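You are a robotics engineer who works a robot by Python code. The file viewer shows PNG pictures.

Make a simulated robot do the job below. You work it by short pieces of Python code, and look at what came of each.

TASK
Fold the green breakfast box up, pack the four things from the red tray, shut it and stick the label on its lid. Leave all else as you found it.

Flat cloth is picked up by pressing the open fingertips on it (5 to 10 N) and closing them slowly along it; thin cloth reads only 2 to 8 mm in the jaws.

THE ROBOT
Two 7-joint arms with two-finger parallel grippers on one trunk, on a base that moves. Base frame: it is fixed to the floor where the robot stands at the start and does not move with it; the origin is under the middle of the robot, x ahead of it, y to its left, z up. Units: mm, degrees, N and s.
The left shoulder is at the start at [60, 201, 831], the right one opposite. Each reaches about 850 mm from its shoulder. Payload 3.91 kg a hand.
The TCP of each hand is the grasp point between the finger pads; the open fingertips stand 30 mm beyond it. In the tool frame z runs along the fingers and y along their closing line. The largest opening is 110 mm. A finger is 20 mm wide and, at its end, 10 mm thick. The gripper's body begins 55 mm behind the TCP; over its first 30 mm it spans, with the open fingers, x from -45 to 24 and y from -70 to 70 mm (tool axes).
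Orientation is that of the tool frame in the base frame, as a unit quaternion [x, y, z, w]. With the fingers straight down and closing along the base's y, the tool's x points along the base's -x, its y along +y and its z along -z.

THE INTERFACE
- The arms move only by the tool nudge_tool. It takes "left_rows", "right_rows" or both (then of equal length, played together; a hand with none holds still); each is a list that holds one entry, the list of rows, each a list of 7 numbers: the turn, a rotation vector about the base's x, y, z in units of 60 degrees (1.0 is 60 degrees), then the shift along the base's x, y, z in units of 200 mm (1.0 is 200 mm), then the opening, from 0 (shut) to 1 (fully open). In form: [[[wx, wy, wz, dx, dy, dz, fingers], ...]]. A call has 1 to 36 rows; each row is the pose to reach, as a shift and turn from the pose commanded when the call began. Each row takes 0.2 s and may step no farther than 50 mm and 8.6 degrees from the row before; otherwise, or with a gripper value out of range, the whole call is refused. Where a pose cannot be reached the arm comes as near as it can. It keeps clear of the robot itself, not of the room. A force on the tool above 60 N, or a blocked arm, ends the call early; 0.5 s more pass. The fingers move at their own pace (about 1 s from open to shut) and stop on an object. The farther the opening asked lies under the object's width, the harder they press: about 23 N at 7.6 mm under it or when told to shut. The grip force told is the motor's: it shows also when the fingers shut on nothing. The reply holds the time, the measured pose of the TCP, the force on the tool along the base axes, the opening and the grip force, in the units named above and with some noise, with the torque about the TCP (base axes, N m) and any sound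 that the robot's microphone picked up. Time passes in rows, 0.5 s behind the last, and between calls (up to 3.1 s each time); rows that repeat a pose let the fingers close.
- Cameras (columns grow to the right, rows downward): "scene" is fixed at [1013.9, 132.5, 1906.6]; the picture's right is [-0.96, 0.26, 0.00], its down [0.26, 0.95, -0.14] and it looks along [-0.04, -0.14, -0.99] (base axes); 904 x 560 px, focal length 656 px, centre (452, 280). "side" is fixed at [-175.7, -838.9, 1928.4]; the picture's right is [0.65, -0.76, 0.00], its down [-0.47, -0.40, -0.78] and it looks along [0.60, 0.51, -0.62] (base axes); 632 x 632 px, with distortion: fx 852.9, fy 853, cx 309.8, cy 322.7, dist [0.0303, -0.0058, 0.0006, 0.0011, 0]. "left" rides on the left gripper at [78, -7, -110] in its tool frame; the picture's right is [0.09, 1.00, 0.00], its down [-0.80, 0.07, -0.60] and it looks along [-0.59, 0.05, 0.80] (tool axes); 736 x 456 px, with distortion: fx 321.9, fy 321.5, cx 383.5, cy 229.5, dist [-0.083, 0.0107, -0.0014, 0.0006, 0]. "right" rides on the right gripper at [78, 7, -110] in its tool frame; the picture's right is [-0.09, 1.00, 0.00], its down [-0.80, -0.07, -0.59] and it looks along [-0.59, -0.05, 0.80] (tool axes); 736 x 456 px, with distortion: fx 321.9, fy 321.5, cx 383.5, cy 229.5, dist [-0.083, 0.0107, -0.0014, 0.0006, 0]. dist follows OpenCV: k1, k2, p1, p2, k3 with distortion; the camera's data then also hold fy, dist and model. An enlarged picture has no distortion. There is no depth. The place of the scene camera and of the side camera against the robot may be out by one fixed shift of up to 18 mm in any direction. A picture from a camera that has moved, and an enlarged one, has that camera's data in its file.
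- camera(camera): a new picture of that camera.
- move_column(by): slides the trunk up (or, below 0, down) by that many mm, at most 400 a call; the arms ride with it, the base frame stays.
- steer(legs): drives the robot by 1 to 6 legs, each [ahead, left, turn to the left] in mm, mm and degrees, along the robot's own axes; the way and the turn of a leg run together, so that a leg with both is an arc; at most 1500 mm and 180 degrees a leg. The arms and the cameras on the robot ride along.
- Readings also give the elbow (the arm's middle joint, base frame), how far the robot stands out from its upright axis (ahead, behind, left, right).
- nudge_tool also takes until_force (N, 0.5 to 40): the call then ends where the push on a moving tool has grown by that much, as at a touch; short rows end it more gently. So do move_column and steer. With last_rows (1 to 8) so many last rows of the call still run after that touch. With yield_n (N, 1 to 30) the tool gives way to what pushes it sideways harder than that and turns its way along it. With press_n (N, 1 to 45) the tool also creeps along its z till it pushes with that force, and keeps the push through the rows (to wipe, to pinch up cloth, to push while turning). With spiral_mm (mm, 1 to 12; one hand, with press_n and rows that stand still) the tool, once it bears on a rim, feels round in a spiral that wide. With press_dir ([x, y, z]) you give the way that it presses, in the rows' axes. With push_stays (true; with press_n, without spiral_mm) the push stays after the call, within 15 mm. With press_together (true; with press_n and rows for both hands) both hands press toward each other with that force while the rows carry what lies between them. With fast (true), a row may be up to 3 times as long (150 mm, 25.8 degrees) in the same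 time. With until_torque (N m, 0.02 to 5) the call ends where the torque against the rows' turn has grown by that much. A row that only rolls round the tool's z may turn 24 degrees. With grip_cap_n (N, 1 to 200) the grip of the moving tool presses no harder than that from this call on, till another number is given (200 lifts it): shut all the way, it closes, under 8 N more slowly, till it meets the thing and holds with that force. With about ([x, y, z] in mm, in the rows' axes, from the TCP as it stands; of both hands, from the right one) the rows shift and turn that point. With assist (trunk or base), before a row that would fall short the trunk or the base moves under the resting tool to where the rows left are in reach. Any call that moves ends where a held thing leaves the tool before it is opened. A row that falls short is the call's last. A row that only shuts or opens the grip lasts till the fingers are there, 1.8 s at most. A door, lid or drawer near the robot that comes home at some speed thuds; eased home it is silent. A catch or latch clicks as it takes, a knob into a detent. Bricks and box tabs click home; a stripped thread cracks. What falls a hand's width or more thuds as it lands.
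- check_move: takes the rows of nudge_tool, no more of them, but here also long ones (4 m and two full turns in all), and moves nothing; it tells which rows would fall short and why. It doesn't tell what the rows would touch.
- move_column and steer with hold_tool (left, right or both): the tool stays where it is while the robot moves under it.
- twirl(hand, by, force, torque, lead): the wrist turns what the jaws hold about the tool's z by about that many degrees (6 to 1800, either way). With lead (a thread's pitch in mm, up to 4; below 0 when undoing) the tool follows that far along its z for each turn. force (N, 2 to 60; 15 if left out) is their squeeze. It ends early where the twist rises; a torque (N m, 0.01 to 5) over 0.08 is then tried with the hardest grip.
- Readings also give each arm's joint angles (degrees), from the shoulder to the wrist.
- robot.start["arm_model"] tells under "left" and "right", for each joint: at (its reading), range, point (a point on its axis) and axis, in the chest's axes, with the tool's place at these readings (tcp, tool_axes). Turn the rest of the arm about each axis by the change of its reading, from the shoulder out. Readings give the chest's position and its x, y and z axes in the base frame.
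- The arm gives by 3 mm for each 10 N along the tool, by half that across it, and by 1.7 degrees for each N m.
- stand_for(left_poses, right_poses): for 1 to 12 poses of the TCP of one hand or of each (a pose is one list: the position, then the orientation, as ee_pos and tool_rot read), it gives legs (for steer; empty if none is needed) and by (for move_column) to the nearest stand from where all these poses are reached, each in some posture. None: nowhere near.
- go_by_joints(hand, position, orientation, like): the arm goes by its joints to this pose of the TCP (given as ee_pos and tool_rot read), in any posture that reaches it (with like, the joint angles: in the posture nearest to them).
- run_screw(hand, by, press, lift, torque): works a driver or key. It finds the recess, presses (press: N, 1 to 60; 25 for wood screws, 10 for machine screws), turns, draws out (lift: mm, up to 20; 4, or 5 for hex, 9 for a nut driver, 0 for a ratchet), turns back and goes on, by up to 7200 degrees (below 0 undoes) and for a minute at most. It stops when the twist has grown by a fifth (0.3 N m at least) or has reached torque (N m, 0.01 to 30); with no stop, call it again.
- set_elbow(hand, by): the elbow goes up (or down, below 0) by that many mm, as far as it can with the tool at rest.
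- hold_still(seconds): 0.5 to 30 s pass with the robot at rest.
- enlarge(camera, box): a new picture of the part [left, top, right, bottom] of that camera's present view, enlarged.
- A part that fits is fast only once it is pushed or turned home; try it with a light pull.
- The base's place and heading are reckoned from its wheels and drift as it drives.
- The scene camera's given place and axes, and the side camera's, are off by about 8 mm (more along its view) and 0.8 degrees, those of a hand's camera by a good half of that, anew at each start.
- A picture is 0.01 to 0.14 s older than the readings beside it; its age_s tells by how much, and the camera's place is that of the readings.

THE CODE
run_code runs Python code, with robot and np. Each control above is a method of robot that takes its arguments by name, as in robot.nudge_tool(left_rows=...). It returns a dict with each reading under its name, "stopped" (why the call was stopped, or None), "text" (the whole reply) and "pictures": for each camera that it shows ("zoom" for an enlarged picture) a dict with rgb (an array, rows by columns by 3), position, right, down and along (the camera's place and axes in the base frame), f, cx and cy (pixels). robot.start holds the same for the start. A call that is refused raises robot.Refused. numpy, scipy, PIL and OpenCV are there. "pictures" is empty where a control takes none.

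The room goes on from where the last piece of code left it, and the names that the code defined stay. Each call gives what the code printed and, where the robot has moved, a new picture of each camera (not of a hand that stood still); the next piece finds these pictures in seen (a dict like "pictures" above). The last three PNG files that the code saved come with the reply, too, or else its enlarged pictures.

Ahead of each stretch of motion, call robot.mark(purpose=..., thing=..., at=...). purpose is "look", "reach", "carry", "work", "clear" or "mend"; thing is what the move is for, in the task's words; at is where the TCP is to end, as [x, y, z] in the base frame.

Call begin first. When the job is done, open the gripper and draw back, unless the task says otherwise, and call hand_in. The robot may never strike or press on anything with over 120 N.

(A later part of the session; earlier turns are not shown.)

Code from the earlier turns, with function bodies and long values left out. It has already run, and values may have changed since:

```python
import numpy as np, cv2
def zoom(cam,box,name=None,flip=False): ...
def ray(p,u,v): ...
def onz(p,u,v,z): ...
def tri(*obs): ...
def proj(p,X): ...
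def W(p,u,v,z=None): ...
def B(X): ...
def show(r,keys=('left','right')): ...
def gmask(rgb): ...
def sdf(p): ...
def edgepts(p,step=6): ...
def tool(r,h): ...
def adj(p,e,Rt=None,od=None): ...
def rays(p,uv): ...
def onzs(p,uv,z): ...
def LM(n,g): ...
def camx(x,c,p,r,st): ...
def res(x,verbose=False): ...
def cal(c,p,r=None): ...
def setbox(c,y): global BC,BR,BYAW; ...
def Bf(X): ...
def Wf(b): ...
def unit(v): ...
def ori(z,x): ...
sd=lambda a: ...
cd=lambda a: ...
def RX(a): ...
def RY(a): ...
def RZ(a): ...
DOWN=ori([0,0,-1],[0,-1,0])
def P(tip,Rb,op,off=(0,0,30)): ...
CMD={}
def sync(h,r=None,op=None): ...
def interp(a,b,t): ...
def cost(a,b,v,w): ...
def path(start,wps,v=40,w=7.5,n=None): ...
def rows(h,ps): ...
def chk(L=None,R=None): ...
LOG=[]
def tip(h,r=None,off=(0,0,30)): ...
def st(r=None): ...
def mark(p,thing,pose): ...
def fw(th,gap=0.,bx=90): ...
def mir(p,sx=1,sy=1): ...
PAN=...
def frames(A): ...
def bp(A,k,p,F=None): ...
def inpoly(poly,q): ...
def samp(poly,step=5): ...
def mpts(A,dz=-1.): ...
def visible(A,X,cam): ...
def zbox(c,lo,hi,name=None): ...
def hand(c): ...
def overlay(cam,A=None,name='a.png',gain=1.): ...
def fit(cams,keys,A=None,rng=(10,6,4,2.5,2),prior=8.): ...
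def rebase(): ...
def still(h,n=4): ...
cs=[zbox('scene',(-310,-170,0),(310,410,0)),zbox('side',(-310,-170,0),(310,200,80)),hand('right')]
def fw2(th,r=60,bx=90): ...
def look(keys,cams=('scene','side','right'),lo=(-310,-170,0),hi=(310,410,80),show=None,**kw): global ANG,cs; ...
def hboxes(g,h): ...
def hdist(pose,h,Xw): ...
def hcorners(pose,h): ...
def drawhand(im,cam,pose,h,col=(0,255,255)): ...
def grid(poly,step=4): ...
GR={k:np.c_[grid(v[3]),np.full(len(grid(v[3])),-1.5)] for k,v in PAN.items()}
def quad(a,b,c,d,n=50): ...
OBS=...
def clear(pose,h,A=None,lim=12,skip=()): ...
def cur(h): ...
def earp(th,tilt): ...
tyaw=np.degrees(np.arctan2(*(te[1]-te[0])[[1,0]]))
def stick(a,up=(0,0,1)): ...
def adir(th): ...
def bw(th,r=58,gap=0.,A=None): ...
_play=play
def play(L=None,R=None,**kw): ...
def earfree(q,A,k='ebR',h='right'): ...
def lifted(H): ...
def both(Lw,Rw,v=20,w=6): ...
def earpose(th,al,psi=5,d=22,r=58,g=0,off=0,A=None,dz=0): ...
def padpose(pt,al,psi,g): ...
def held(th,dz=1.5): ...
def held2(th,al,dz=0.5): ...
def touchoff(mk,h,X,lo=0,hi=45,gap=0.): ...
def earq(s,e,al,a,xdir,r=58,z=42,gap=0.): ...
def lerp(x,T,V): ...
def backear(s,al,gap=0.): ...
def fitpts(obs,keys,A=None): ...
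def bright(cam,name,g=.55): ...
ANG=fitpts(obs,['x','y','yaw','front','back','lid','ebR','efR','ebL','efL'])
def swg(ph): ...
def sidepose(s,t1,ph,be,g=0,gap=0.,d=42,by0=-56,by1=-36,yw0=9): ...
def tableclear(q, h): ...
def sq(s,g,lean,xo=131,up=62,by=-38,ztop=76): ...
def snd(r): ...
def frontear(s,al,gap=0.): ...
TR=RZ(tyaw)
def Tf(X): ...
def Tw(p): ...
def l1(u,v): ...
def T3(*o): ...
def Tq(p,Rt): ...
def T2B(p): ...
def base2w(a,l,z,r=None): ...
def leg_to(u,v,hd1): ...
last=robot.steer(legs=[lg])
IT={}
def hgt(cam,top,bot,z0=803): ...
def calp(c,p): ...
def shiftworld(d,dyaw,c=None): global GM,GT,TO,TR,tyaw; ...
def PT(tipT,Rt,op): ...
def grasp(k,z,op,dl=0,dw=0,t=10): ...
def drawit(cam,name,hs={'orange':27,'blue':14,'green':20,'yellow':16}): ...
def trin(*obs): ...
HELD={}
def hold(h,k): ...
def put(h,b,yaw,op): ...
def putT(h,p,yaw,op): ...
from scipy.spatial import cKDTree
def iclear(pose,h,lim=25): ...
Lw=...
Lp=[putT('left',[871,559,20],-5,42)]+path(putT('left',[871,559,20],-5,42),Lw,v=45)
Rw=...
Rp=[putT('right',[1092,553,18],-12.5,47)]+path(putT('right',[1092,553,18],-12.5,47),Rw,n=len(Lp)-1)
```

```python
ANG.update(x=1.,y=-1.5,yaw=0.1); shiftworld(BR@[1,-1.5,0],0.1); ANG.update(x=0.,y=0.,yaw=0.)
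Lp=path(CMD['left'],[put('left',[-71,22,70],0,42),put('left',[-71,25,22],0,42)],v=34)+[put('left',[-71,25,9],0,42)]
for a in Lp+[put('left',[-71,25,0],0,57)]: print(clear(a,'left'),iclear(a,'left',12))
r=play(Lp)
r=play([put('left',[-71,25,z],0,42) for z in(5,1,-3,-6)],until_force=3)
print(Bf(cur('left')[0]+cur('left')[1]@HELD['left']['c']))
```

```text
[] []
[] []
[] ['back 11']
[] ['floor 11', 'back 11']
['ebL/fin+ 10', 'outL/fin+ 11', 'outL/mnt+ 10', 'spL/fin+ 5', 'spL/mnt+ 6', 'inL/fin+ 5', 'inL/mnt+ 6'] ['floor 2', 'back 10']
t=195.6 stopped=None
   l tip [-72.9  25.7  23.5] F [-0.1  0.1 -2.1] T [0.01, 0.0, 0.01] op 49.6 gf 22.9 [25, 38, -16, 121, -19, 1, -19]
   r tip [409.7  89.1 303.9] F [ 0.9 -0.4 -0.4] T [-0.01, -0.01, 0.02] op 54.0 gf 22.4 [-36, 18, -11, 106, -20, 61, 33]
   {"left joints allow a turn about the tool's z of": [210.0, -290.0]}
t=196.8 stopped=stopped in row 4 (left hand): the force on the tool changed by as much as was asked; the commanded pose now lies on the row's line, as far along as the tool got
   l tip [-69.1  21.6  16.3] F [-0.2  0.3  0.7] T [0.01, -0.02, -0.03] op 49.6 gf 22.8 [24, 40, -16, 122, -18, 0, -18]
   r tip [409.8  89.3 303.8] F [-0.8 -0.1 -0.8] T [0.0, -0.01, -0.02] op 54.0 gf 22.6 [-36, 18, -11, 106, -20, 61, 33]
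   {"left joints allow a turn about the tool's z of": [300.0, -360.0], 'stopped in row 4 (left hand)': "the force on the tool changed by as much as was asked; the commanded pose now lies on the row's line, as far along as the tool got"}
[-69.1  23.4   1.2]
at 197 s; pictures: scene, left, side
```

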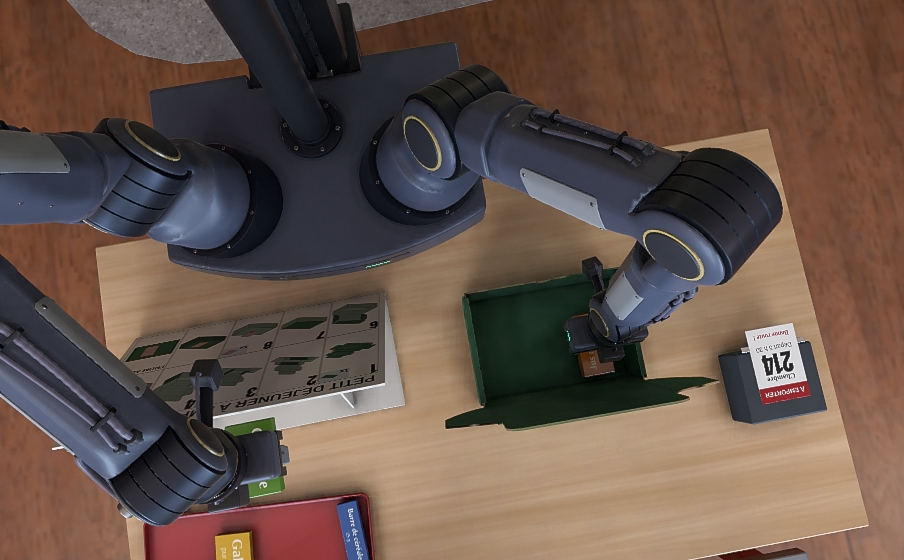

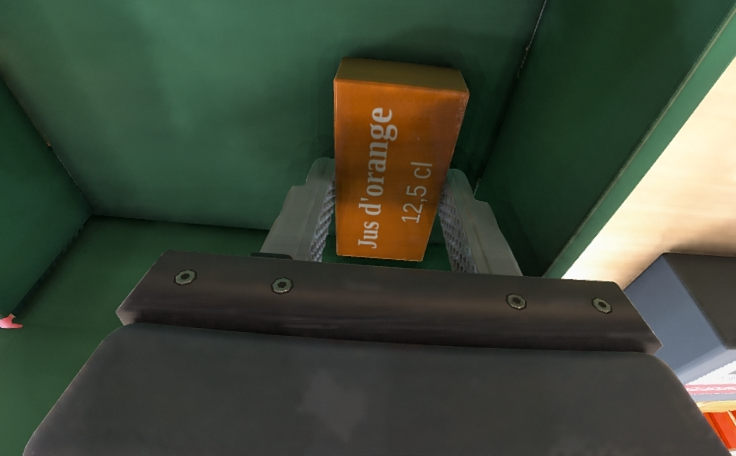

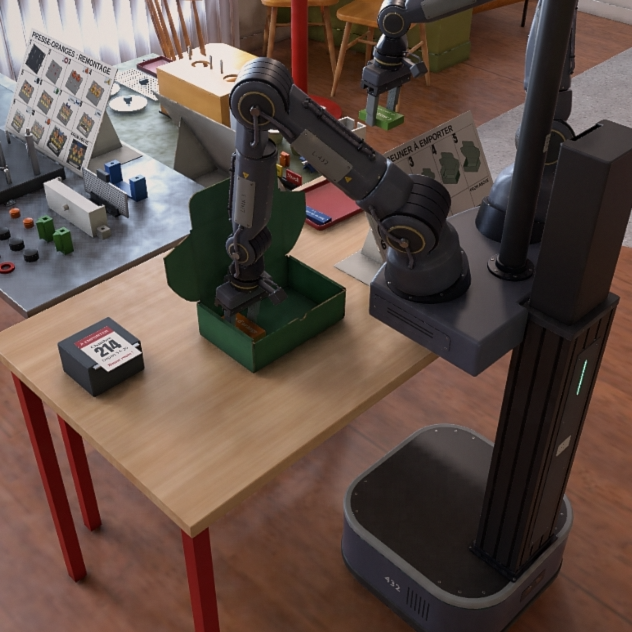

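```python
print(hboxes(54,'right'))
for x in(66,70,73): print(x,clear(put('right',[x,30,0],0,62),'right'))
lt=tip('left'); Rl=BR.T@cur('left')[1]; p0=P(lt,Rl,58)
Lp=[p0,p0]+path(p0,[P(lt+[0,-3,85],Rl,58),P([-90,-20,200],Rl,52),P([-115,-50,290],Rl,48)],v=42)
Rw=[putT('right',[760,335,305],0,47),putT('right',[665,300,295],0,47),putT('right',[590,280,255],0,47),put('right',[78,5,170],0,47),put('right',[71,15,110],0,47)]
Rp=[CMD['right']]*3+path(CMD['right'],Rw,v=42)
Lp+=[Lp[-1]]*(len(Rp)-len(Lp))
for a,b in zip(Lp,Rp): print(Tf(b[0]).round(),clear(a,'left',lim=10),'|',clear(b,'right',lim=30),iclear(b,'right',30),round(np.linalg.norm(a[0]-b[0])))
chk(Lp+[Lp[-1]]*3,Rp+path(Rp[-1],[put('right',[71,30,0],0,47)],n=3))
```

```text
{'tip+': array([[-10.,  10.],
       [ 27.,  37.],
       [  5.,  30.]]), 'fin+': array([[-12.,  12.],
       [ 27.,  42.],
       [-42.,   5.]]), 'mnt+': array([[-12.5,  12.5],
       [ 27. ,  44.5],
       [-66. , -42. ]]), 'tip-': array([[-10.,  10.],
       [-37., -27.],
       [  5.,  30.]]), 'fin-': array([[-12.,  12.],
       [-42., -27.],
       [-42.,   5.]]), 'mnt-': array([[-12.5,  12.5],
       [-44.5, -27. ],
       [-66. , -42. ]]), 'rail': array([[-24.,  24.],
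       [-57.,  57.],
       [-72., -55.]]), 'house': array([[ -26.,   26.],
       [ -56.,   56.],
       [-102.,  -72.]]), 'motor': array([[-45., -24.],
       [-18.,  18.],
       [-92., -62.]]), 'cam': array([[  66.,  104.],
       [  -9.,   23.],
       [-136.,  -98.]]), 'strut': array([[  30.,   70.],
       [   0.,   14.],
       [-128., -112.]])}
66 ['floor/tip- 0', 'ebR/fin- 12', 'ebR/mnt- 9', 'outR/rail 4', 'spR/fin- 9', 'spR/rail 3', 'inR/fin- 7', 'inR/rail 3', 'table/tip- 3']
70 ['floor/tip- 0', 'ebR/fin- 8', 'ebR/mnt- 5', 'outR/fin- 9', 'outR/rail 3', 'spR/fin- 5', 'spR/mnt- 1', 'inR/fin- 3', 'inR/mnt- 1', 'table/tip- 3']
73 ['floor/tip- 0', 'ebR/fin- 5', 'ebR/mnt- 2', 'outR/fin- 6', 'outR/rail 3', 'spR/fin- 4', 'spR/mnt- -2', 'inR/fin- 0', 'inR/mnt- -2', 'table/tip- 3']
[862. 366. 336.] ['spL/fin+ 7', 'spL/mnt+ 7', 'inL/fin+ 6', 'inL/mnt+ 7'] | [] [] 563
[862. 366. 336.] ['spL/fin+ 7', 'spL/mnt+ 7', 'inL/fin+ 6', 'inL/mnt+ 7'] | [] [] 563
[862. 366. 336.] ['spL/fin+ 7', 'inL/fin+ 7'] | [] [] 543
[822. 354. 336.] [] | [] [] 488
[782. 341. 336.] [] | [] [] 444
[743. 328. 334.] [] | [] [] 401
[704. 314. 330.] [] | [] [] 361
[665. 299. 326.] [] | [] [] 326
[629. 290. 306.] [] | [] [] 299
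[593. 280. 287.] [] | [] [] 264
[567. 283. 255.] [] | [] [] 247
[542. 288. 221.] [] | [] [] 237
[527. 293. 184.] [] | [] [] 243
[522. 300. 143.] [] | [] [] 267
every row is in reach
at 197 s; pictures: scene, side
```

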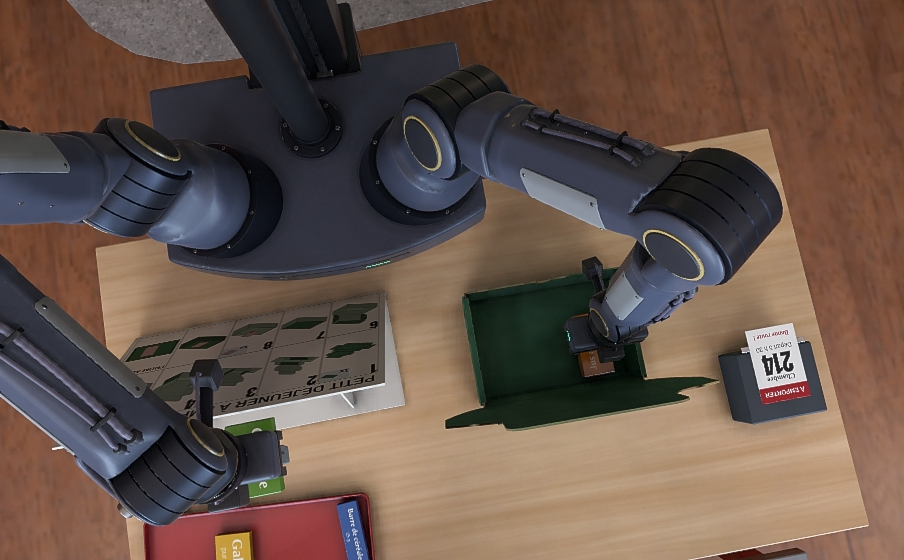

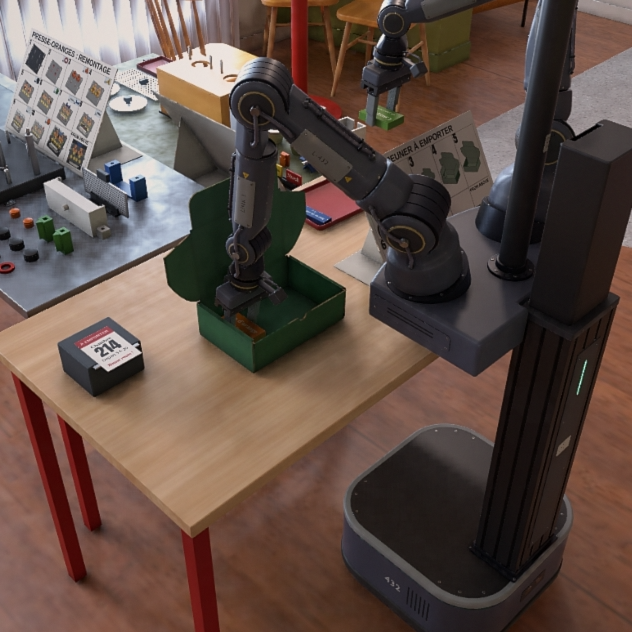

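```python
mark('clear','orange juice',Lp[-1])
r=play(Lp[:4],quiet=True)
mark('carry','compote into the green breakfast box',put('right',[68,30,0],0,47))
Lp2=Lp[4:]; Rp2=Rp[3:]
r=play(Lp2,Rp2)
print('elbows',Tf(last['left_elbow']),Tf(last['right_elbow']))
look(['x','y','yaw'],cams=('right',),show=[0],rng=(6,4,3,2))
```

```text
{"left joints allow a turn about the tool's z of": [200.0, -270.0]}
t=201.9 stopped=None
   l tip [-113.6  -50.6  286.4] F [-0.7 -0.9 -0.2] T [0.04, 0.01, -0.02] op 47.5 gf 0.0 [21, -13, -15, 119, -16, 54, -30]
   r tip [ 68.8  20.8 110.2] F [ 0.4 -0.2 -0.8] T [0.02, 0.02, 0.01] op 54.0 gf 22.7 [-60, 70, -4, 77, -17, 47, 70]
   {"left joints allow a turn about the tool's z of": [150.0, -210.0], "right joints allow a turn about the tool's z of": [140.0, -270.0]}
elbows [464.2 -49.9 663.7] [737.9 175.2 545.4]
{'x': 1.2, 'y': 2.2, 'yaw': 0.9} n [401] med 0.74
at 202 s; pictures: scene, right, left, side, a.png
```

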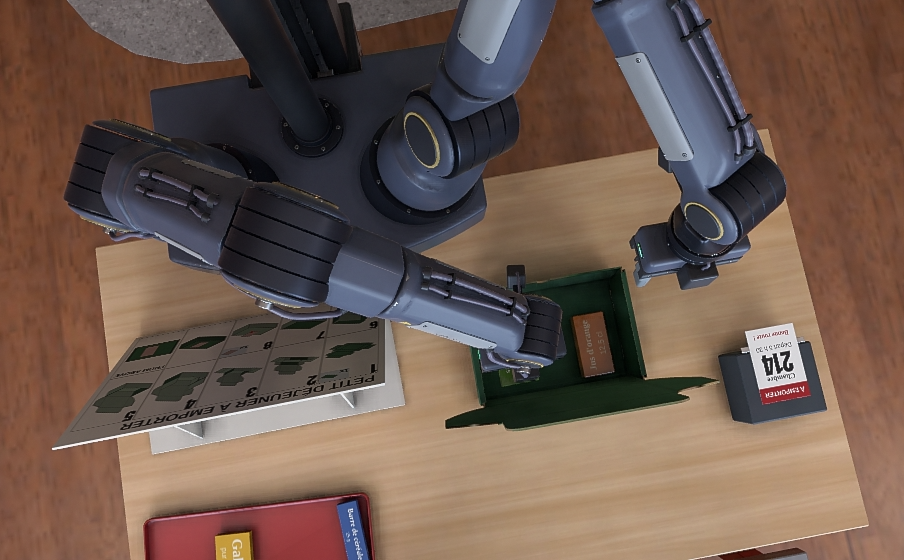

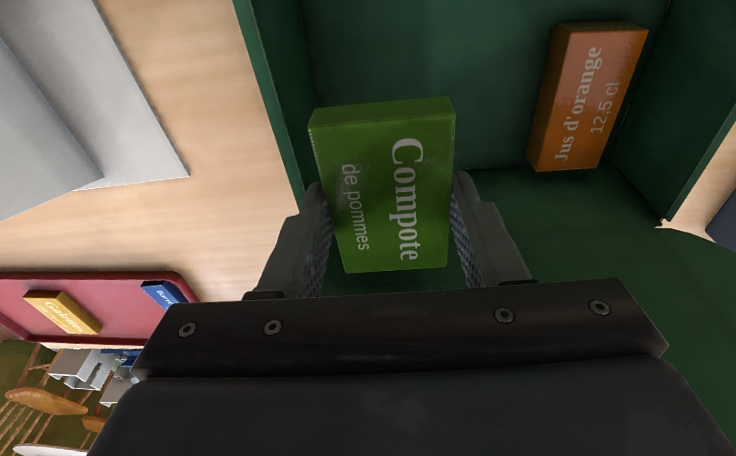

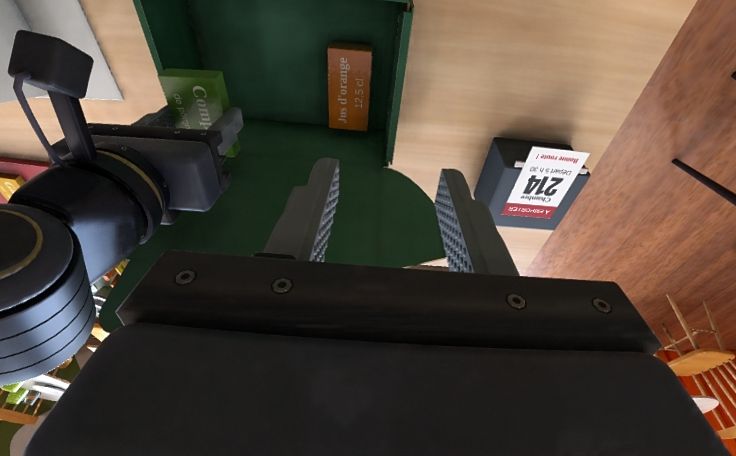

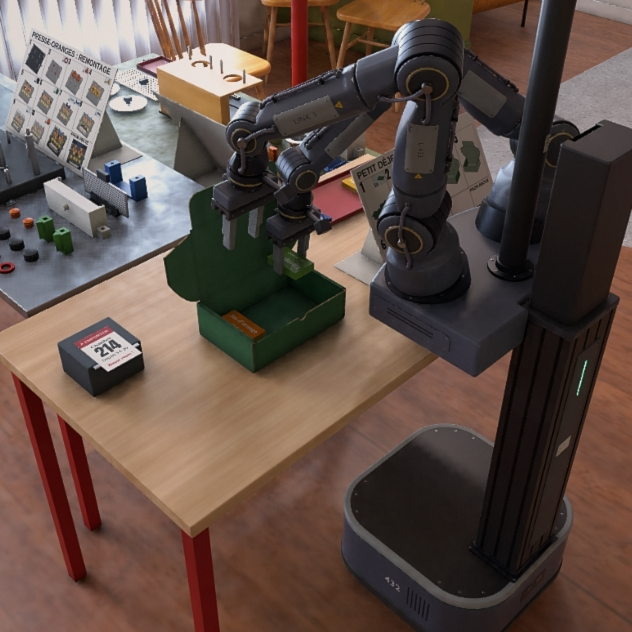

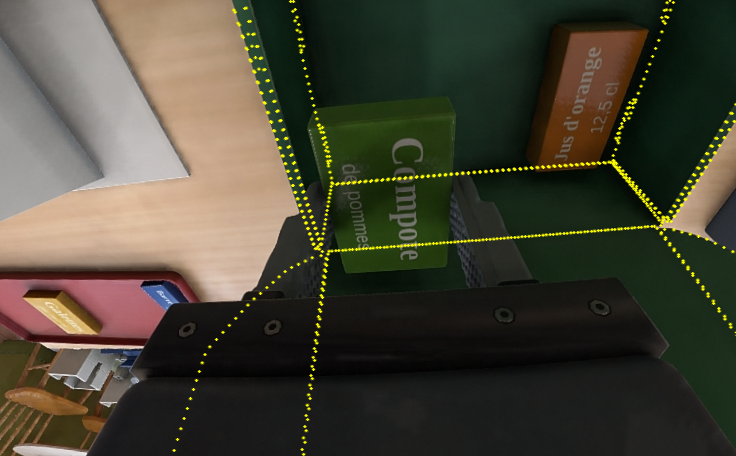

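```python
c=cs[0]
print([Bf(onz(c,u,v,802.6+79)) for u,v in[(232,0),(248,0),(294,200),(303,190)]])
print('orange',[Bf(onz(c,u,v,802.6+25)) for u,v in[(571,31),(648,29),(597,168),(538,171)]])
ANG.update(x=1.,y=1.5,yaw=.3)
Rp=path(CMD['right'],[put('right',[68.5,28,70],0,47),put('right',[68.5,32,22],0,47)],v=34)+[put('right',[68.5,32,9],0,47)]
for a in Rp+[put('right',[68.5,32,0],0,60)]: print(clear(a,'right'),iclear(a,'right',12))
r=play(None,Rp)
r=play(None,[put('right',[68.5,32,z],0,47) for z in(5,1,-3,-6)],until_force=3)
print(Bf(cur('right')[0]+cur('right')[1]@HELD['right']['c']),'elbows',Tf(last['right_elbow']))
```

```text
[array([127.7, -62.7,  79. ]), array([121. , -61.8,  79. ]), array([128.8,  42.4,  79. ]), array([121.4,  35.5,  79. ])]
orange [array([-43.7, -27.7,  25. ]), array([-91.9, -27.6,  25. ]), array([-93.9,  71.6,  25. ]), array([-45.9,  71.1,  25. ])]
[] []
[] []
[] []
['floor/tip- 9', 'outR/rail 12', 'spR/mnt- 11', 'inR/mnt- 11', 'table/tip- 12'] ['floor 11']
['floor/tip- 0', 'ebR/fin- 11', 'ebR/mnt- 9', 'outR/rail 3', 'spR/fin- 8', 'spR/rail 3', 'inR/fin- 7', 'inR/rail 3', 'table/tip- 3'] ['floor 2', 'back 12']
t=203.3 stopped=None
   l tip [-113.7  -50.3  286.2] F [ 0.3 -1.1  0.2] T [0.01, 0.02, 0.0] op 47.5 gf 0.0 [21, -13, -15, 119, -16, 54, -30]
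   r tip [71.8 31.7 10.1] F [-0.5  0.8 -1. ] T [0.01, -0.02, 0.02] op 54.0 gf 23.0 [-58, 83, -6, 73, -18, 38, 70]
   {"right joints allow a turn about the tool's z of": [140.0, -270.0]}
t=204.6 stopped=stopped in row 4 (right hand): the force on the tool changed by as much as was asked; the commanded pose now lies on the row's line, as far along as the tool got
   l tip [-113.9  -50.4  286.1] F [-0.4 -0.7  0.2] T [0.01, -0.02, 0.03] op 47.5 gf 0.1 [21, -13, -15, 119, -16, 54, -30]
   r tip [65.6 35.2  2.2] F [-0.3  1.1  1.3] T [-0.02, -0.01, 0.0] op 54.0 gf 22.9 [-58, 85, -6, 71, -18, 39, 70]
   {"right joints allow a turn about the tool's z of": [130.0, -270.0], 'stopped in row 4 (right hand)': "the force on the tool changed by as much as was asked; the commanded pose now lies on the row's line, as far along as the tool got"}
[65.6 32.2  1.1] elbows [703.  197.3 471.8]
at 205 s; pictures: scene, right, side
```

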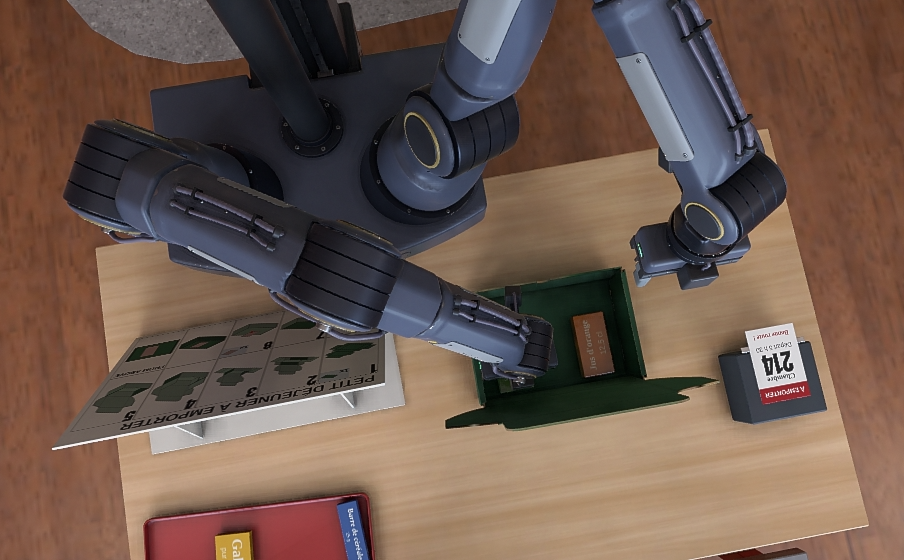

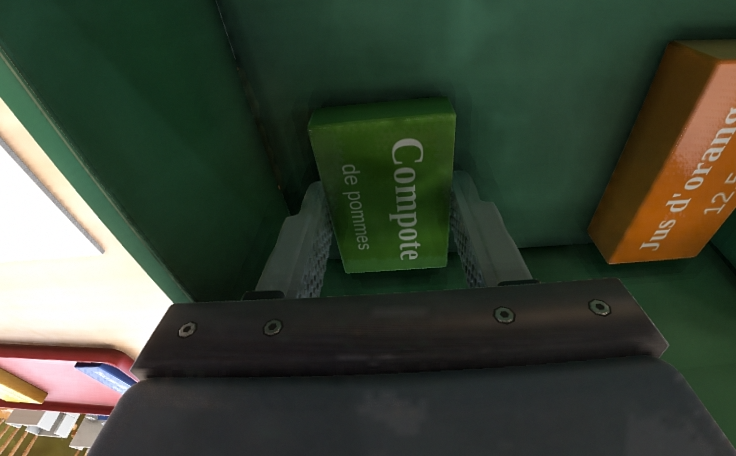

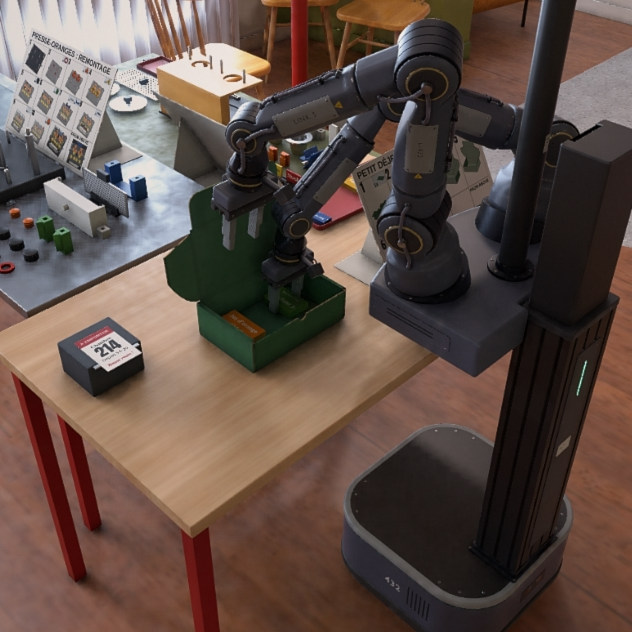

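```python
r=robot.camera(camera='right'); print(r['text'][:900]); print([k for k in r])
```

```text
taken
['stopped', 'text', 'taken', 'pictures']
at 205 s; pictures: none, as the robot has not moved
```

```python
CAMT={}
for h in('left','right'):
    # tool-to-camera from a reply that held both
    for rr in LOG[::-1]:
        if h in rr.get('pictures',{}):
            p=rr['pictures'][h]; t,Rm=tool(rr,h); CAMT[h]=((np.array(p['position'])-t)@Rm,Rm.T@np.array([p['right'],p['down'],p['along']]).T); break
print(CAMT)
print([list(rr['pictures']) for rr in LOG[-4:]], list(robot.start['pictures']))
for h in('left','right'):
    p=robot.start['pictures'][h]; t,Rm=tool(robot.start,h); CAMT[h]=((np.array(p['position'])-t)@Rm,Rm.T@np.array([p['right'],p['down'],p['along']]).T)
print(CAMT)
def now(h):
    p=robot.camera(camera=h)['pictures'][h]; M=np.array([p['right'],p['down'],p['along']]).T@CAMT[h][1].T; U,_,V=np.linalg.svd(M); M=U@V
    return np.array(p['position'])-M@CAMT[h][0],M
for h in('left','right'):
    for i in range(3):
        t,M=now(h); print(h,Bf(t+M@[0,0,30.]),tip(h))
print(p['position'],p['right'])
```

```text
{}
[[], [], [], []] ['scene', 'right', 'left', 'side']
{'left': (array([  78.5,   -8.2, -110.2]), array([[ 0.1, -0.8, -0.6],
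       [ 1. ,  0.1,  0.1],
       [ 0. , -0.6,  0.8]])), 'right': (array([  77.8,    8.4, -110.4]), array([[-0.1, -0.8, -0.6],
       [ 1. , -0.1, -0.1],
       [ 0. , -0.6,  0.8]]))}
left [-113.4  -48.9  285.4] [-113.9  -50.4  286.1]
left [-113.4  -48.9  285.4] [-113.9  -50.4  286.1]
left [-113.4  -48.9  285.4] [-113.9  -50.4  286.1]
right [67.1 36.6  1.1] [65.6 35.2  2.2]
right [67.1 36.6  1.1] [65.6 35.2  2.2]
right [67.1 36.6  1.1] [65.6 35.2  2.2]
[ 337.  -154.9 1086.2] [ 0.1  1.  -0. ]
at 205 s; pictures: none, as the robot has not moved
```

```python
for h in('left','right'):
    p=robot.camera(camera=h)['pictures'][h]; t,Rm=tool(last,h); CAMT[h]=((np.array(p['position'])-t)@Rm,Rm.T@np.array([p['right'],p['down'],p['along']]).T)
print(CAMT['left'][0],CAMT['right'][0])
def play(L=None,R=None,**kw):
    r=_play(L,R,**kw)
    for h,p in(('left',L),('right',R)):
        if not p: continue
        F=np.array(r.get(h+'_mean force',r[h+'_wrist_force'])); t,Rm=now(h)
        if 'press_n' in kw:
            f=Rm.T@F; CMD[h]=(t-Rm@(f*[.15,.15,.31]),Rm,CMD[h][2])
        elif np.linalg.norm(F)<2.5:
            e=t-CMD[h][0]
            if np.linalg.norm(e)>1.5: print('   settled off by',h,(e@BR).round(1))
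            CMD[h]=(t,Rm,CMD[h][2])
    return r
sync('right'); sync('left')
g0=put('right',[69.5,32,2],0,47); g1=put('right',[69.5,32,1],0,61)
gt=Bf(g1[0]+g1[1]@[0,0,30.]); Rr=BR.T@g1[1]
Rw=[P(gt+[0,-2,95],Rr,61),PT([560,285,225],Rr,64),PT([660,305,295],Rr,70),PT([800,380,300],Rr,72),PT([930,470,240],Rr,72),grasp('yellow',140,72,dl=-15,t=6),grasp('yellow',70,72,t=6)]
Rp=[g0,g1,g1]+path(g1,Rw,v=45)
Lw=[PT([450,262,300],RX(10)@DOWN,46),PT([560,275,305],RX(10)@DOWN,46),PT([665,320,300],RX(10)@DOWN,46),PT([750,420,270],RX(10)@DOWN,46),grasp('blue',160,44,dl=-25,t=8),grasp('blue',70,42,t=8)]
Lq=path(CMD['left'],Lw,v=47); print(len(Rp),len(Lq))
Lp=[CMD['left']]*10+Lq; Rp+=[Rp[-1]]*(len(Lp)-len(Rp))
for a,b in zip(Lp,Rp): print(Tf(a[0]).round(),Tf(b[0]).round(),clear(a,'left',lim=30),'|',clear(b,'right',lim=25 if b[0][2]>950 else 4),round(np.linalg.norm(a[0]-b[0])))
chk(Lp,Rp)
```

```text
[  77.    -8.3 -109.4] [  76.5    6.7 -109.2]
23 16
[336. 233. 318.] [521. 317.  35.] [] | ['floor/tip- 2'] 348
[336. 233. 318.] [521. 317.  34.] [] | ['floor/tip- 1', 'outR/rail 4', 'spR/mnt- 3', 'inR/mnt- 3', 'table/tip- 4'] 349
[336. 233. 318.] [521. 317.  34.] [] | ['floor/tip- 1', 'outR/rail 4', 'spR/mnt- 3', 'inR/mnt- 3', 'table/tip- 4'] 349
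[336. 233. 318.] [521. 316.  79.] [] | [] 313
[336. 233. 318.] [521. 315. 124.] [] | [] 280
[336. 233. 318.] [532. 305. 166.] [] | [] 259
[336. 233. 318.] [545. 294. 207.] [] | [] 244
[336. 233. 318.] [558. 283. 249.] [] | [] 238
[336. 233. 318.] [591. 288. 276.] [] | [] 264
[336. 233. 318.] [627. 295. 302.] [] | [] 298
[381. 242. 323.] [663. 303. 325.] [] | [] 289
[425. 252. 327.] [703. 324. 326.] [] | [] 287
[470. 259. 330.] [742. 346. 328.] [] | [] 286
[515. 264. 333.] [782. 367. 329.] [] | [] 285
[560. 270. 335.] [818. 389. 321.] [] | [] 284
[602. 288. 333.] [853. 413. 305.] [] | [] 281
[644. 306. 331.] [887. 437. 290.] [] | [] 279
[679. 332. 324.] [921. 461. 274.] [] | [] 279
[708. 366. 314.] [948. 482. 246.] [] | [] 275
[737. 400. 304.] [973. 501. 214.] [] | [] 272
[760. 430. 282.] [997. 521. 183.] [] | [] 273
[780. 457. 251.] [1008.  535.  144.] [] | [] 264
[799. 484. 220.] [1008.  544.  100.] [] | [] 249
[817. 510. 188.] [1008.  544.  100.] [] | [] 213
[816. 522. 144.] [1008.  544.  100.] [] | [] 198
[816. 534. 100.] [1008.  544.  100.] [] | [] 193
every row is in reach
at 205 s; pictures: scene, side
```

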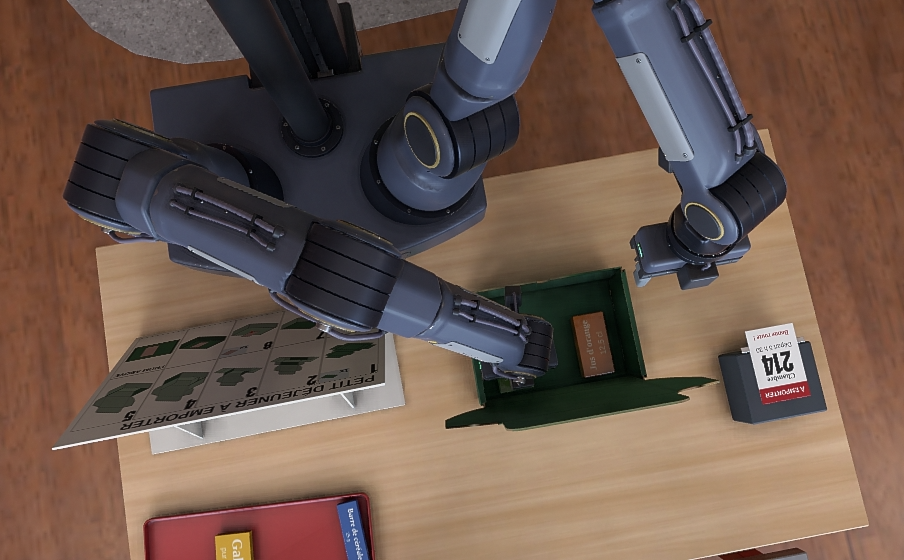

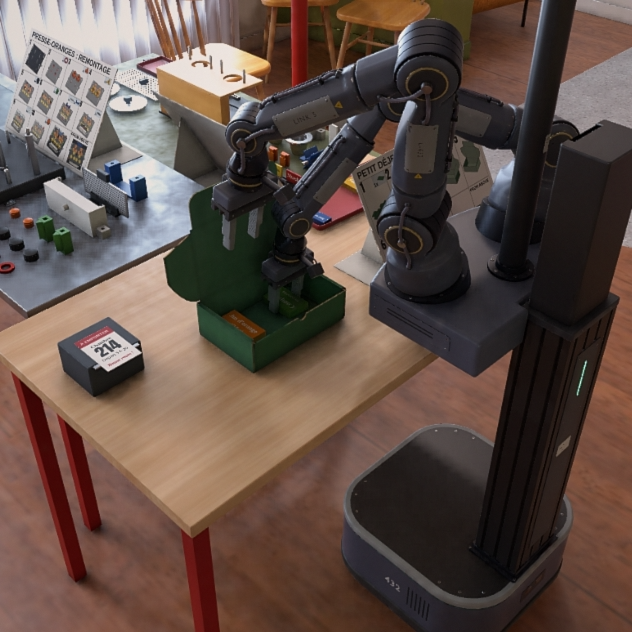

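```python
mark('clear','compote',Rp[5])
r=play(None,Rp[:5],quiet=True)
mark('reach','cereal bar and galettes on the red tray',grasp('yellow',7,72))
r=play(Lp[5:],Rp[5:])
print('elbows',Tf(last['left_elbow']),Tf(last['right_elbow']))
zl2=hand('left'); zr2=hand('right')
IT['blue']['top']=17; IT['yellow']['top']=17.5
drawit(zl2,'/tmp/a.png'); drawit(zr2,'/tmp/b.png')
```

```text
{"right joints allow a turn about the tool's z of": [140.0, -270.0]}
   settled off by right [-1.7 -2.6  0.2]
t=211.9 stopped=None
   l tip [358.4 257.4  64.8] F [-0.7  0.   0.1] T [0.02, 0.04, 0.03] op 41.8 gf 0.1 [-15, 75, 19, 64, -53, 56, 58]
   r tip [556.7 268.4  70.2] F [0.2 0.7 0.4] T [0.04, -0.05, 0.04] op 70.9 gf 0.1 [-1, 56, -13, 77, -14, 40, 8]
   {"left joints allow a turn about the tool's z of": [230.0, -160.0], "right joints allow a turn about the tool's z of": [200.0, -210.0]}
   settled off by left [-3.6 -0.4 -2.6]
   settled off by right [ 3.  -0.6  4.4]
elbows [605.2 331.1 459.5] [1018.4  294.1  523.4]
at 212 s; pictures: scene, right, left, side, a.png, b.png
```

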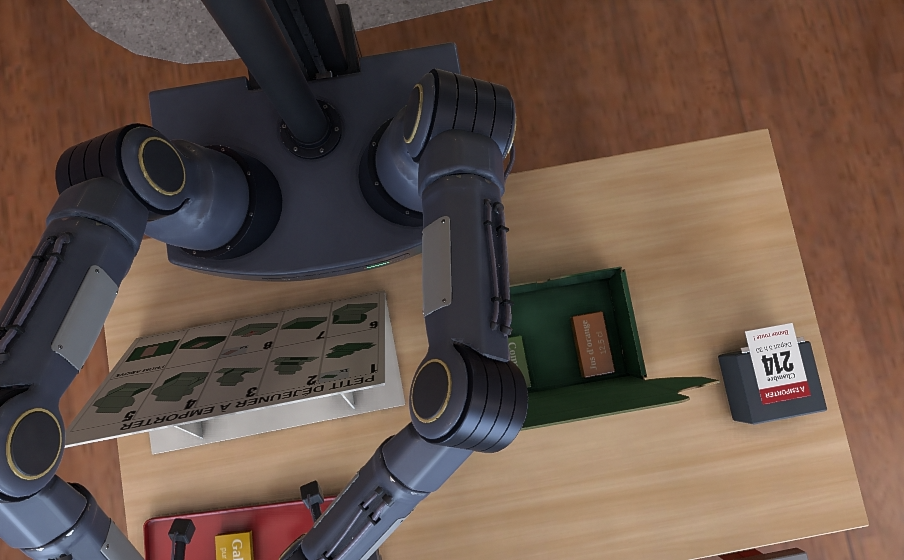

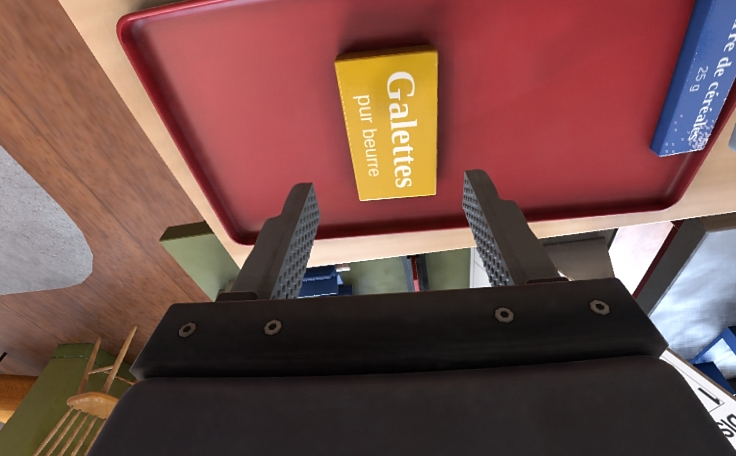

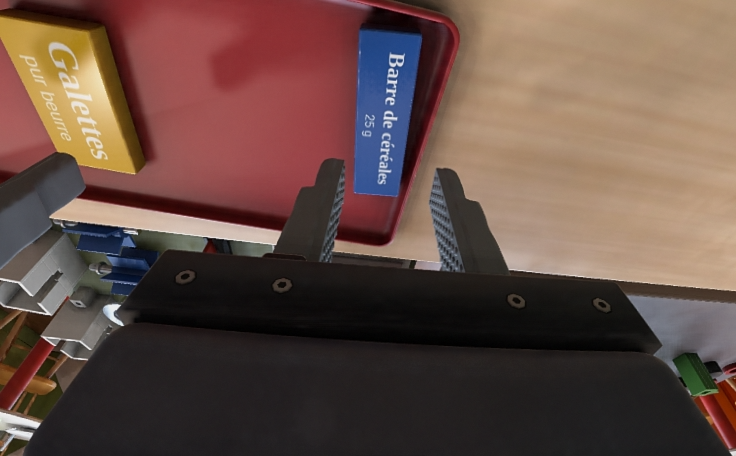

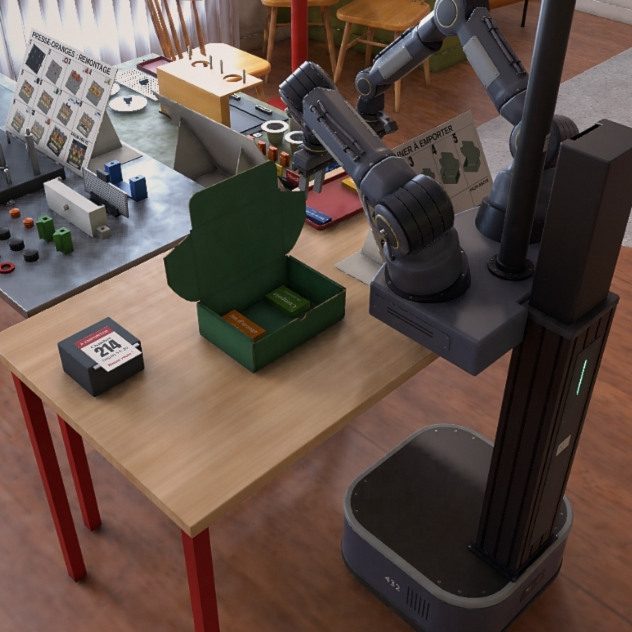

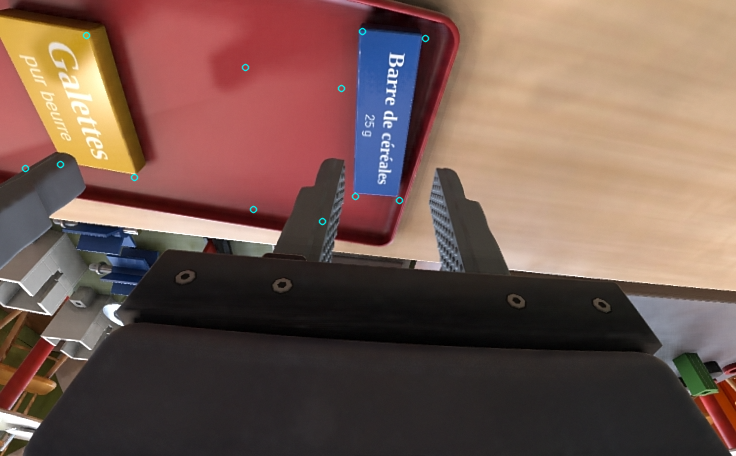

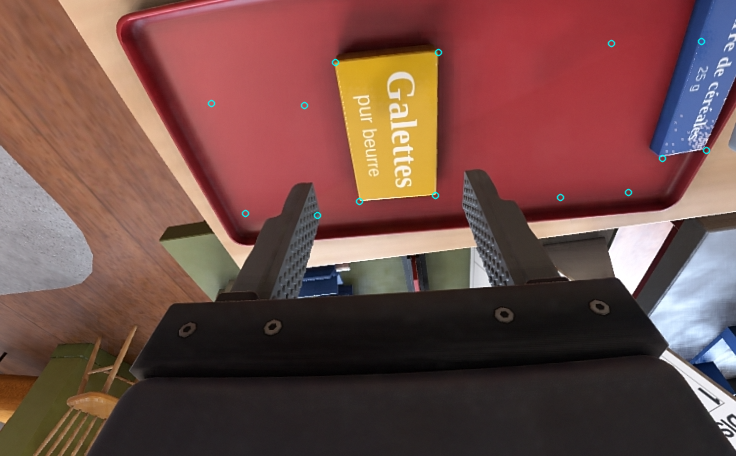

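```python
def play(L=None,R=None,**kw):
    r=_play(L,R,**kw)
    for h,p in(('left',L),('right',R)):
        if p and 'press_n' in kw:
            F=np.array(r.get(h+'_mean force',r[h+'_wrist_force'])); sync(h); t,Rm,o=CMD[h]; CMD[h]=(t-Rm@((Rm.T@F)*[.15,.15,.31]),Rm,o)
    return r
def resync(*hs):
    for h in hs or('left','right'):
        t,Rm=now(h); print(h,'now-cmd',((t-CMD[h][0])@BR).round(1),'now-read',((t-tool(last,h)[0])@BR).round(1)); CMD[h]=(t,Rm,CMD[h][2])
resync()
z=calp('left',zoom('left',[300,0,520,250],'/tmp/a.png'))
print(z['rgb'].shape)
```

```text
left now-cmd [0. 0. 0.] now-read [-1.5 -0.6 -0. ]
right now-cmd [0. 0. 0.] now-read [0.2 0.  1.7]
(454, 736, 3)
at 212 s; pictures: a.png
```

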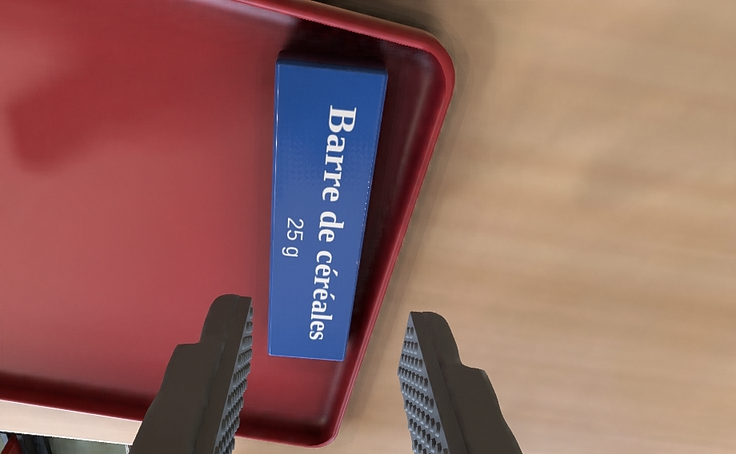

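```python
X=np.array([Tf(onz(z,u,v,816)) for u,v in[(277,63),(388,72),(344,360),(269,354)]]); print(X)
for zz in(814,818):
    print('rim outer',[Tf(onz(z,u,v,zz)) for u,v in[(452,100),(418,200),(380,310)]])
    print('rim inner',[Tf(onz(z,u,v,zz)) for u,v in[(442,100),(408,200),(372,310)]])
print('fingers',[Tf(Wf(Bf(tri((z,u,v),(z,u+1,v))[0]))) for u,v in[]], Tf(Wf(tip('left'))),Tf(now('left')[0]+now('left')[1]@[0,0,30.]))
t,Rm=now('left')
for s in(-1,1): print(proj(z,[t+Rm@[x,s*20.9,30] for x in(-10,10)]))
```

```text
[[835.  486.7  16. ]
 [804.2 484.5  16. ]
 [799.  586.8  16. ]
 [829.5 588.4  16. ]]
rim outer [array([784.1, 489.1,  14. ]), array([786.1, 519.1,  14. ]), array([789.3, 562.4,  14. ])]
rim inner [array([786.9, 489.6,  14. ]), array([789.3, 519.6,  14. ]), array([792.3, 562.9,  14. ])]
rim outer [array([785. , 488.2,  18. ]), array([787. , 517.5,  18. ]), array([790.1, 559.9,  18. ])]
rim inner [array([787.8, 488.6,  18. ]), array([790.1, 517.9,  18. ]), array([793. , 560.3,  18. ])]
fingers [] [813.  538.8  67.4] [811.6 538.2  67.4]
[[256.  359.8]
 [257.7 295. ]]
[[399.8 371.4]
 [412.8 308.4]]
at 212 s; pictures: none, as the robot has not moved
```

```python
IT['blue'].update(W=Tw([*X.mean(0)[:2],16]),w=30.8,l=102,wyaw=tyaw+2.0)
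Lp=[grasp('blue',z_,42,dl=dl,dw=4.6,t=8) for z_,dl in((50,-18),(34,-28),(25,-32),(23,-32))]
Rp=[grasp('yellow',z_,70,t=6) for z_ in(52,36,26,22)]
r=play(Lp,Rp); resync()
z=calp('left',zoom('left',[300,60,520,280],'/tmp/a.png'))
```

```text
t=213.1 stopped=None
   l tip [373.6 225.5  23.6] F [-0.6  0.5 -0.6] T [0.0, -0.03, 0.01] op 41.8 gf 0.0 [-17, 77, 17, 69, -55, 49, 64]
   r tip [555.2 272.9  16. ] F [ 0.1 -0.5 -0.2] T [0.03, -0.01, -0.02] op 70.0 gf 0.1 [0, 64, -13, 73, -14, 37, 9]
   {"left joints allow a turn about the tool's z of": [240.0, -170.0], "right joints allow a turn about the tool's z of": [200.0, -210.0]}
left now-cmd [5.3 0.1 3.4] now-read [ 0.3 -2.   0.2]
right now-cmd [-1.4  2.1 -3.4] now-read [-2.6 -2.3 -0.1]
at 213 s; pictures: scene, right, left, side, a.png
```

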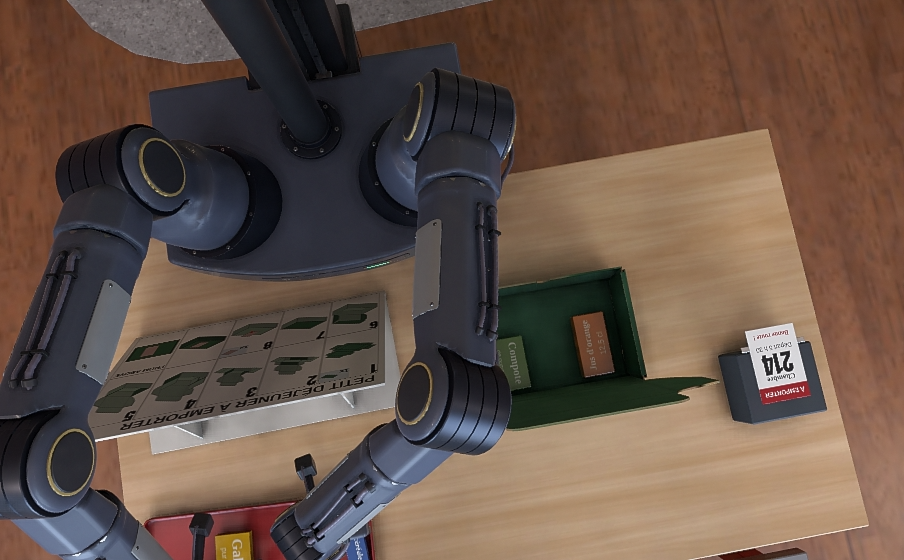

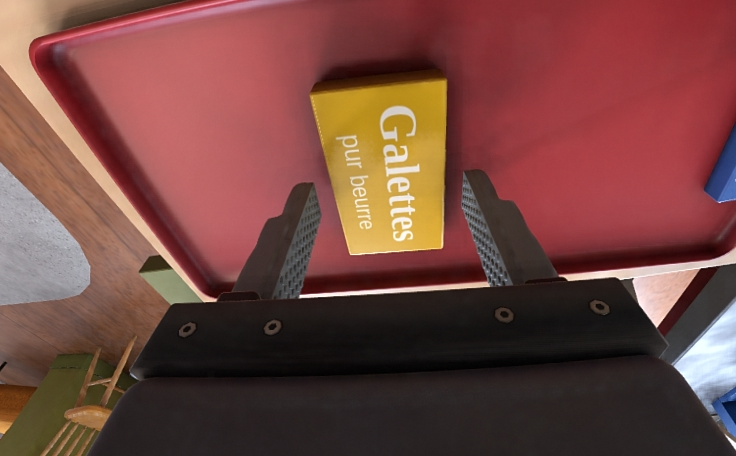

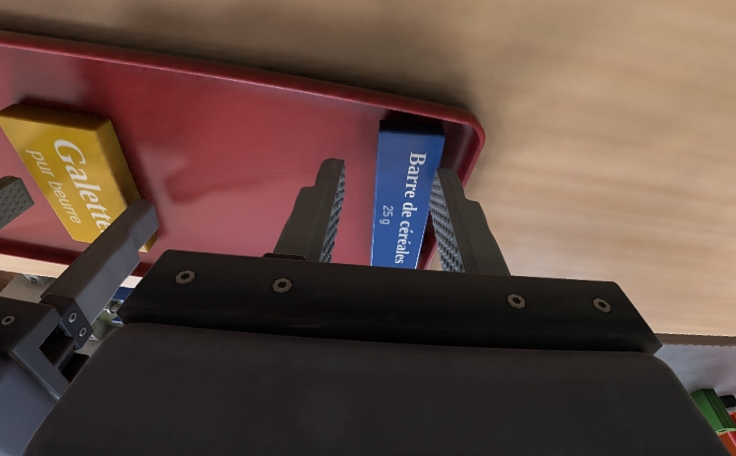

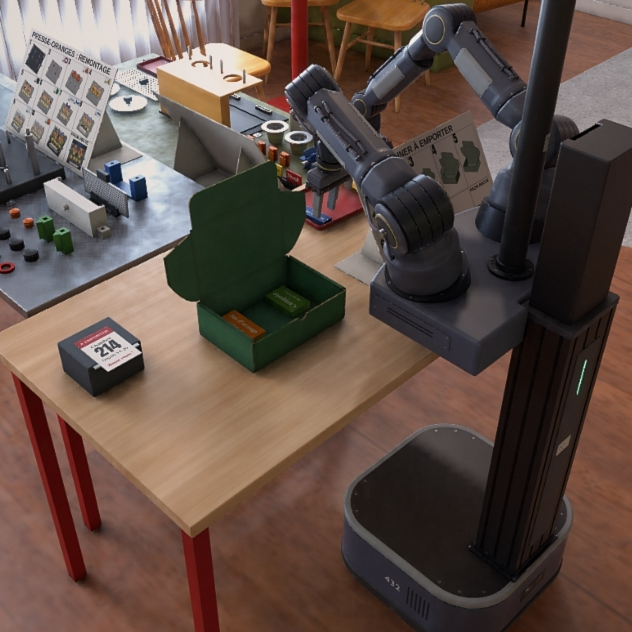

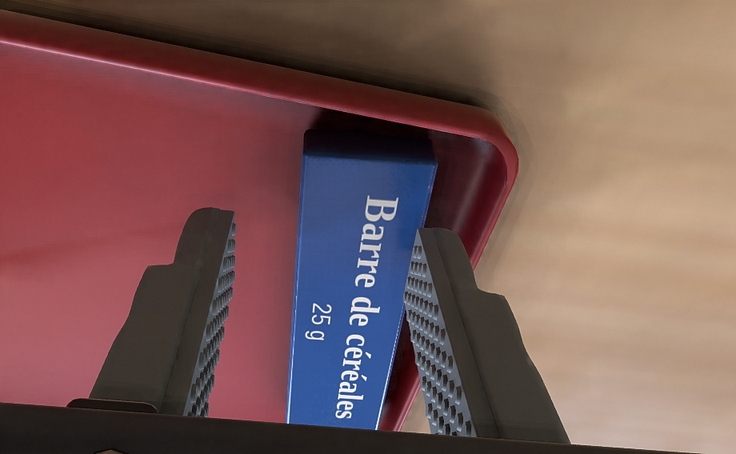

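```python
t,Rm=now('left')
E=[onz(z,u,v,816) for u,v in[(437,166),(378,428),(303,155),(287,422)]]
print([Tf(e) for e in E],[((e-t)@Rm).round(1) for e in E])
print('rim',[Tf(onz(z,u,v,816)) for u,v in[(505,165),(468,255)]])
for s in(-1,1): print(proj(z,[t+Rm@[x,s*20.9,30] for x in(-10,10)]), [Tf(t+Rm@[x,s*20.9,30]) for x in(-10,10)])
```

```text
[array([805.3, 483.9,  16. ]), array([800.2, 580.6,  16. ]), array([836.4, 485.3,  16. ]), array([830.9, 581.9,  16. ])] [array([21.3, 23.4, 37.5]), array([-74.5,  25.1,  51. ]), array([21. , -7.7, 37.6]), array([-74.8,  -5.6,  51. ])]
rim [array([789.8, 481.6,  16. ]), array([790.9, 507.4,  16. ])]
[[239.2 283.6]
 [241.1 208.4]] [array([848.5, 515.4,  27.8]), array([849.2, 495.7,  25.1])]
[[406.  297.1]
 [421.  224. ]] [array([806.8, 514. ,  27.8]), array([807.4, 494.2,  25. ])]
at 213 s; pictures: none, as the robot has not moved
```

```python
def rel(h,d,op=None):
    t,Rm,o=CMD[h]; return (t+TR@np.array(d,float),Rm,o if op is None else op)
Lp=[rel('left',[-4.3,0,dz]) for dz in(-3,-7,-11,-15,-18.5)]
Rp=[rel('right',[0.8,0,dz]) for dz in(-3,-6,-9,-10.5,-11.5)]
r=play(Lp,Rp,until_force=3); resync()
print(Tf(Wf(tip('left'))),Tf(Wf(tip('right'))))
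```

```text
t=214.4 stopped=None
   l tip [368.7 224.6   4.3] F [-0.3 -0.6  0.7] T [-0.03, 0.02, -0.01] op 41.8 gf 0.0 [-16, 79, 17, 69, -56, 48, 65]
   r tip [554.7 270.5   2.6] F [-0.3 -0.7 -0.4] T [-0.03, -0.02, 0.03] op 70.0 gf 0.0 [1, 65, -13, 73, -14, 36, 9]
   {"left joints allow a turn about the tool's z of": [240.0, -170.0], "right joints allow a turn about the tool's z of": [200.0, -210.0]}
left now-cmd [-0.9  0.8 -0.1] now-read [-0.  -0.4  1. ]
right now-cmd [ 0.4  0.4 -1.7] now-read [-0.8  0.6  0.1]
[822.9 505.9   6.9] [1009.5  549.1    5.2]
at 214 s; pictures: scene, right, left, side
```

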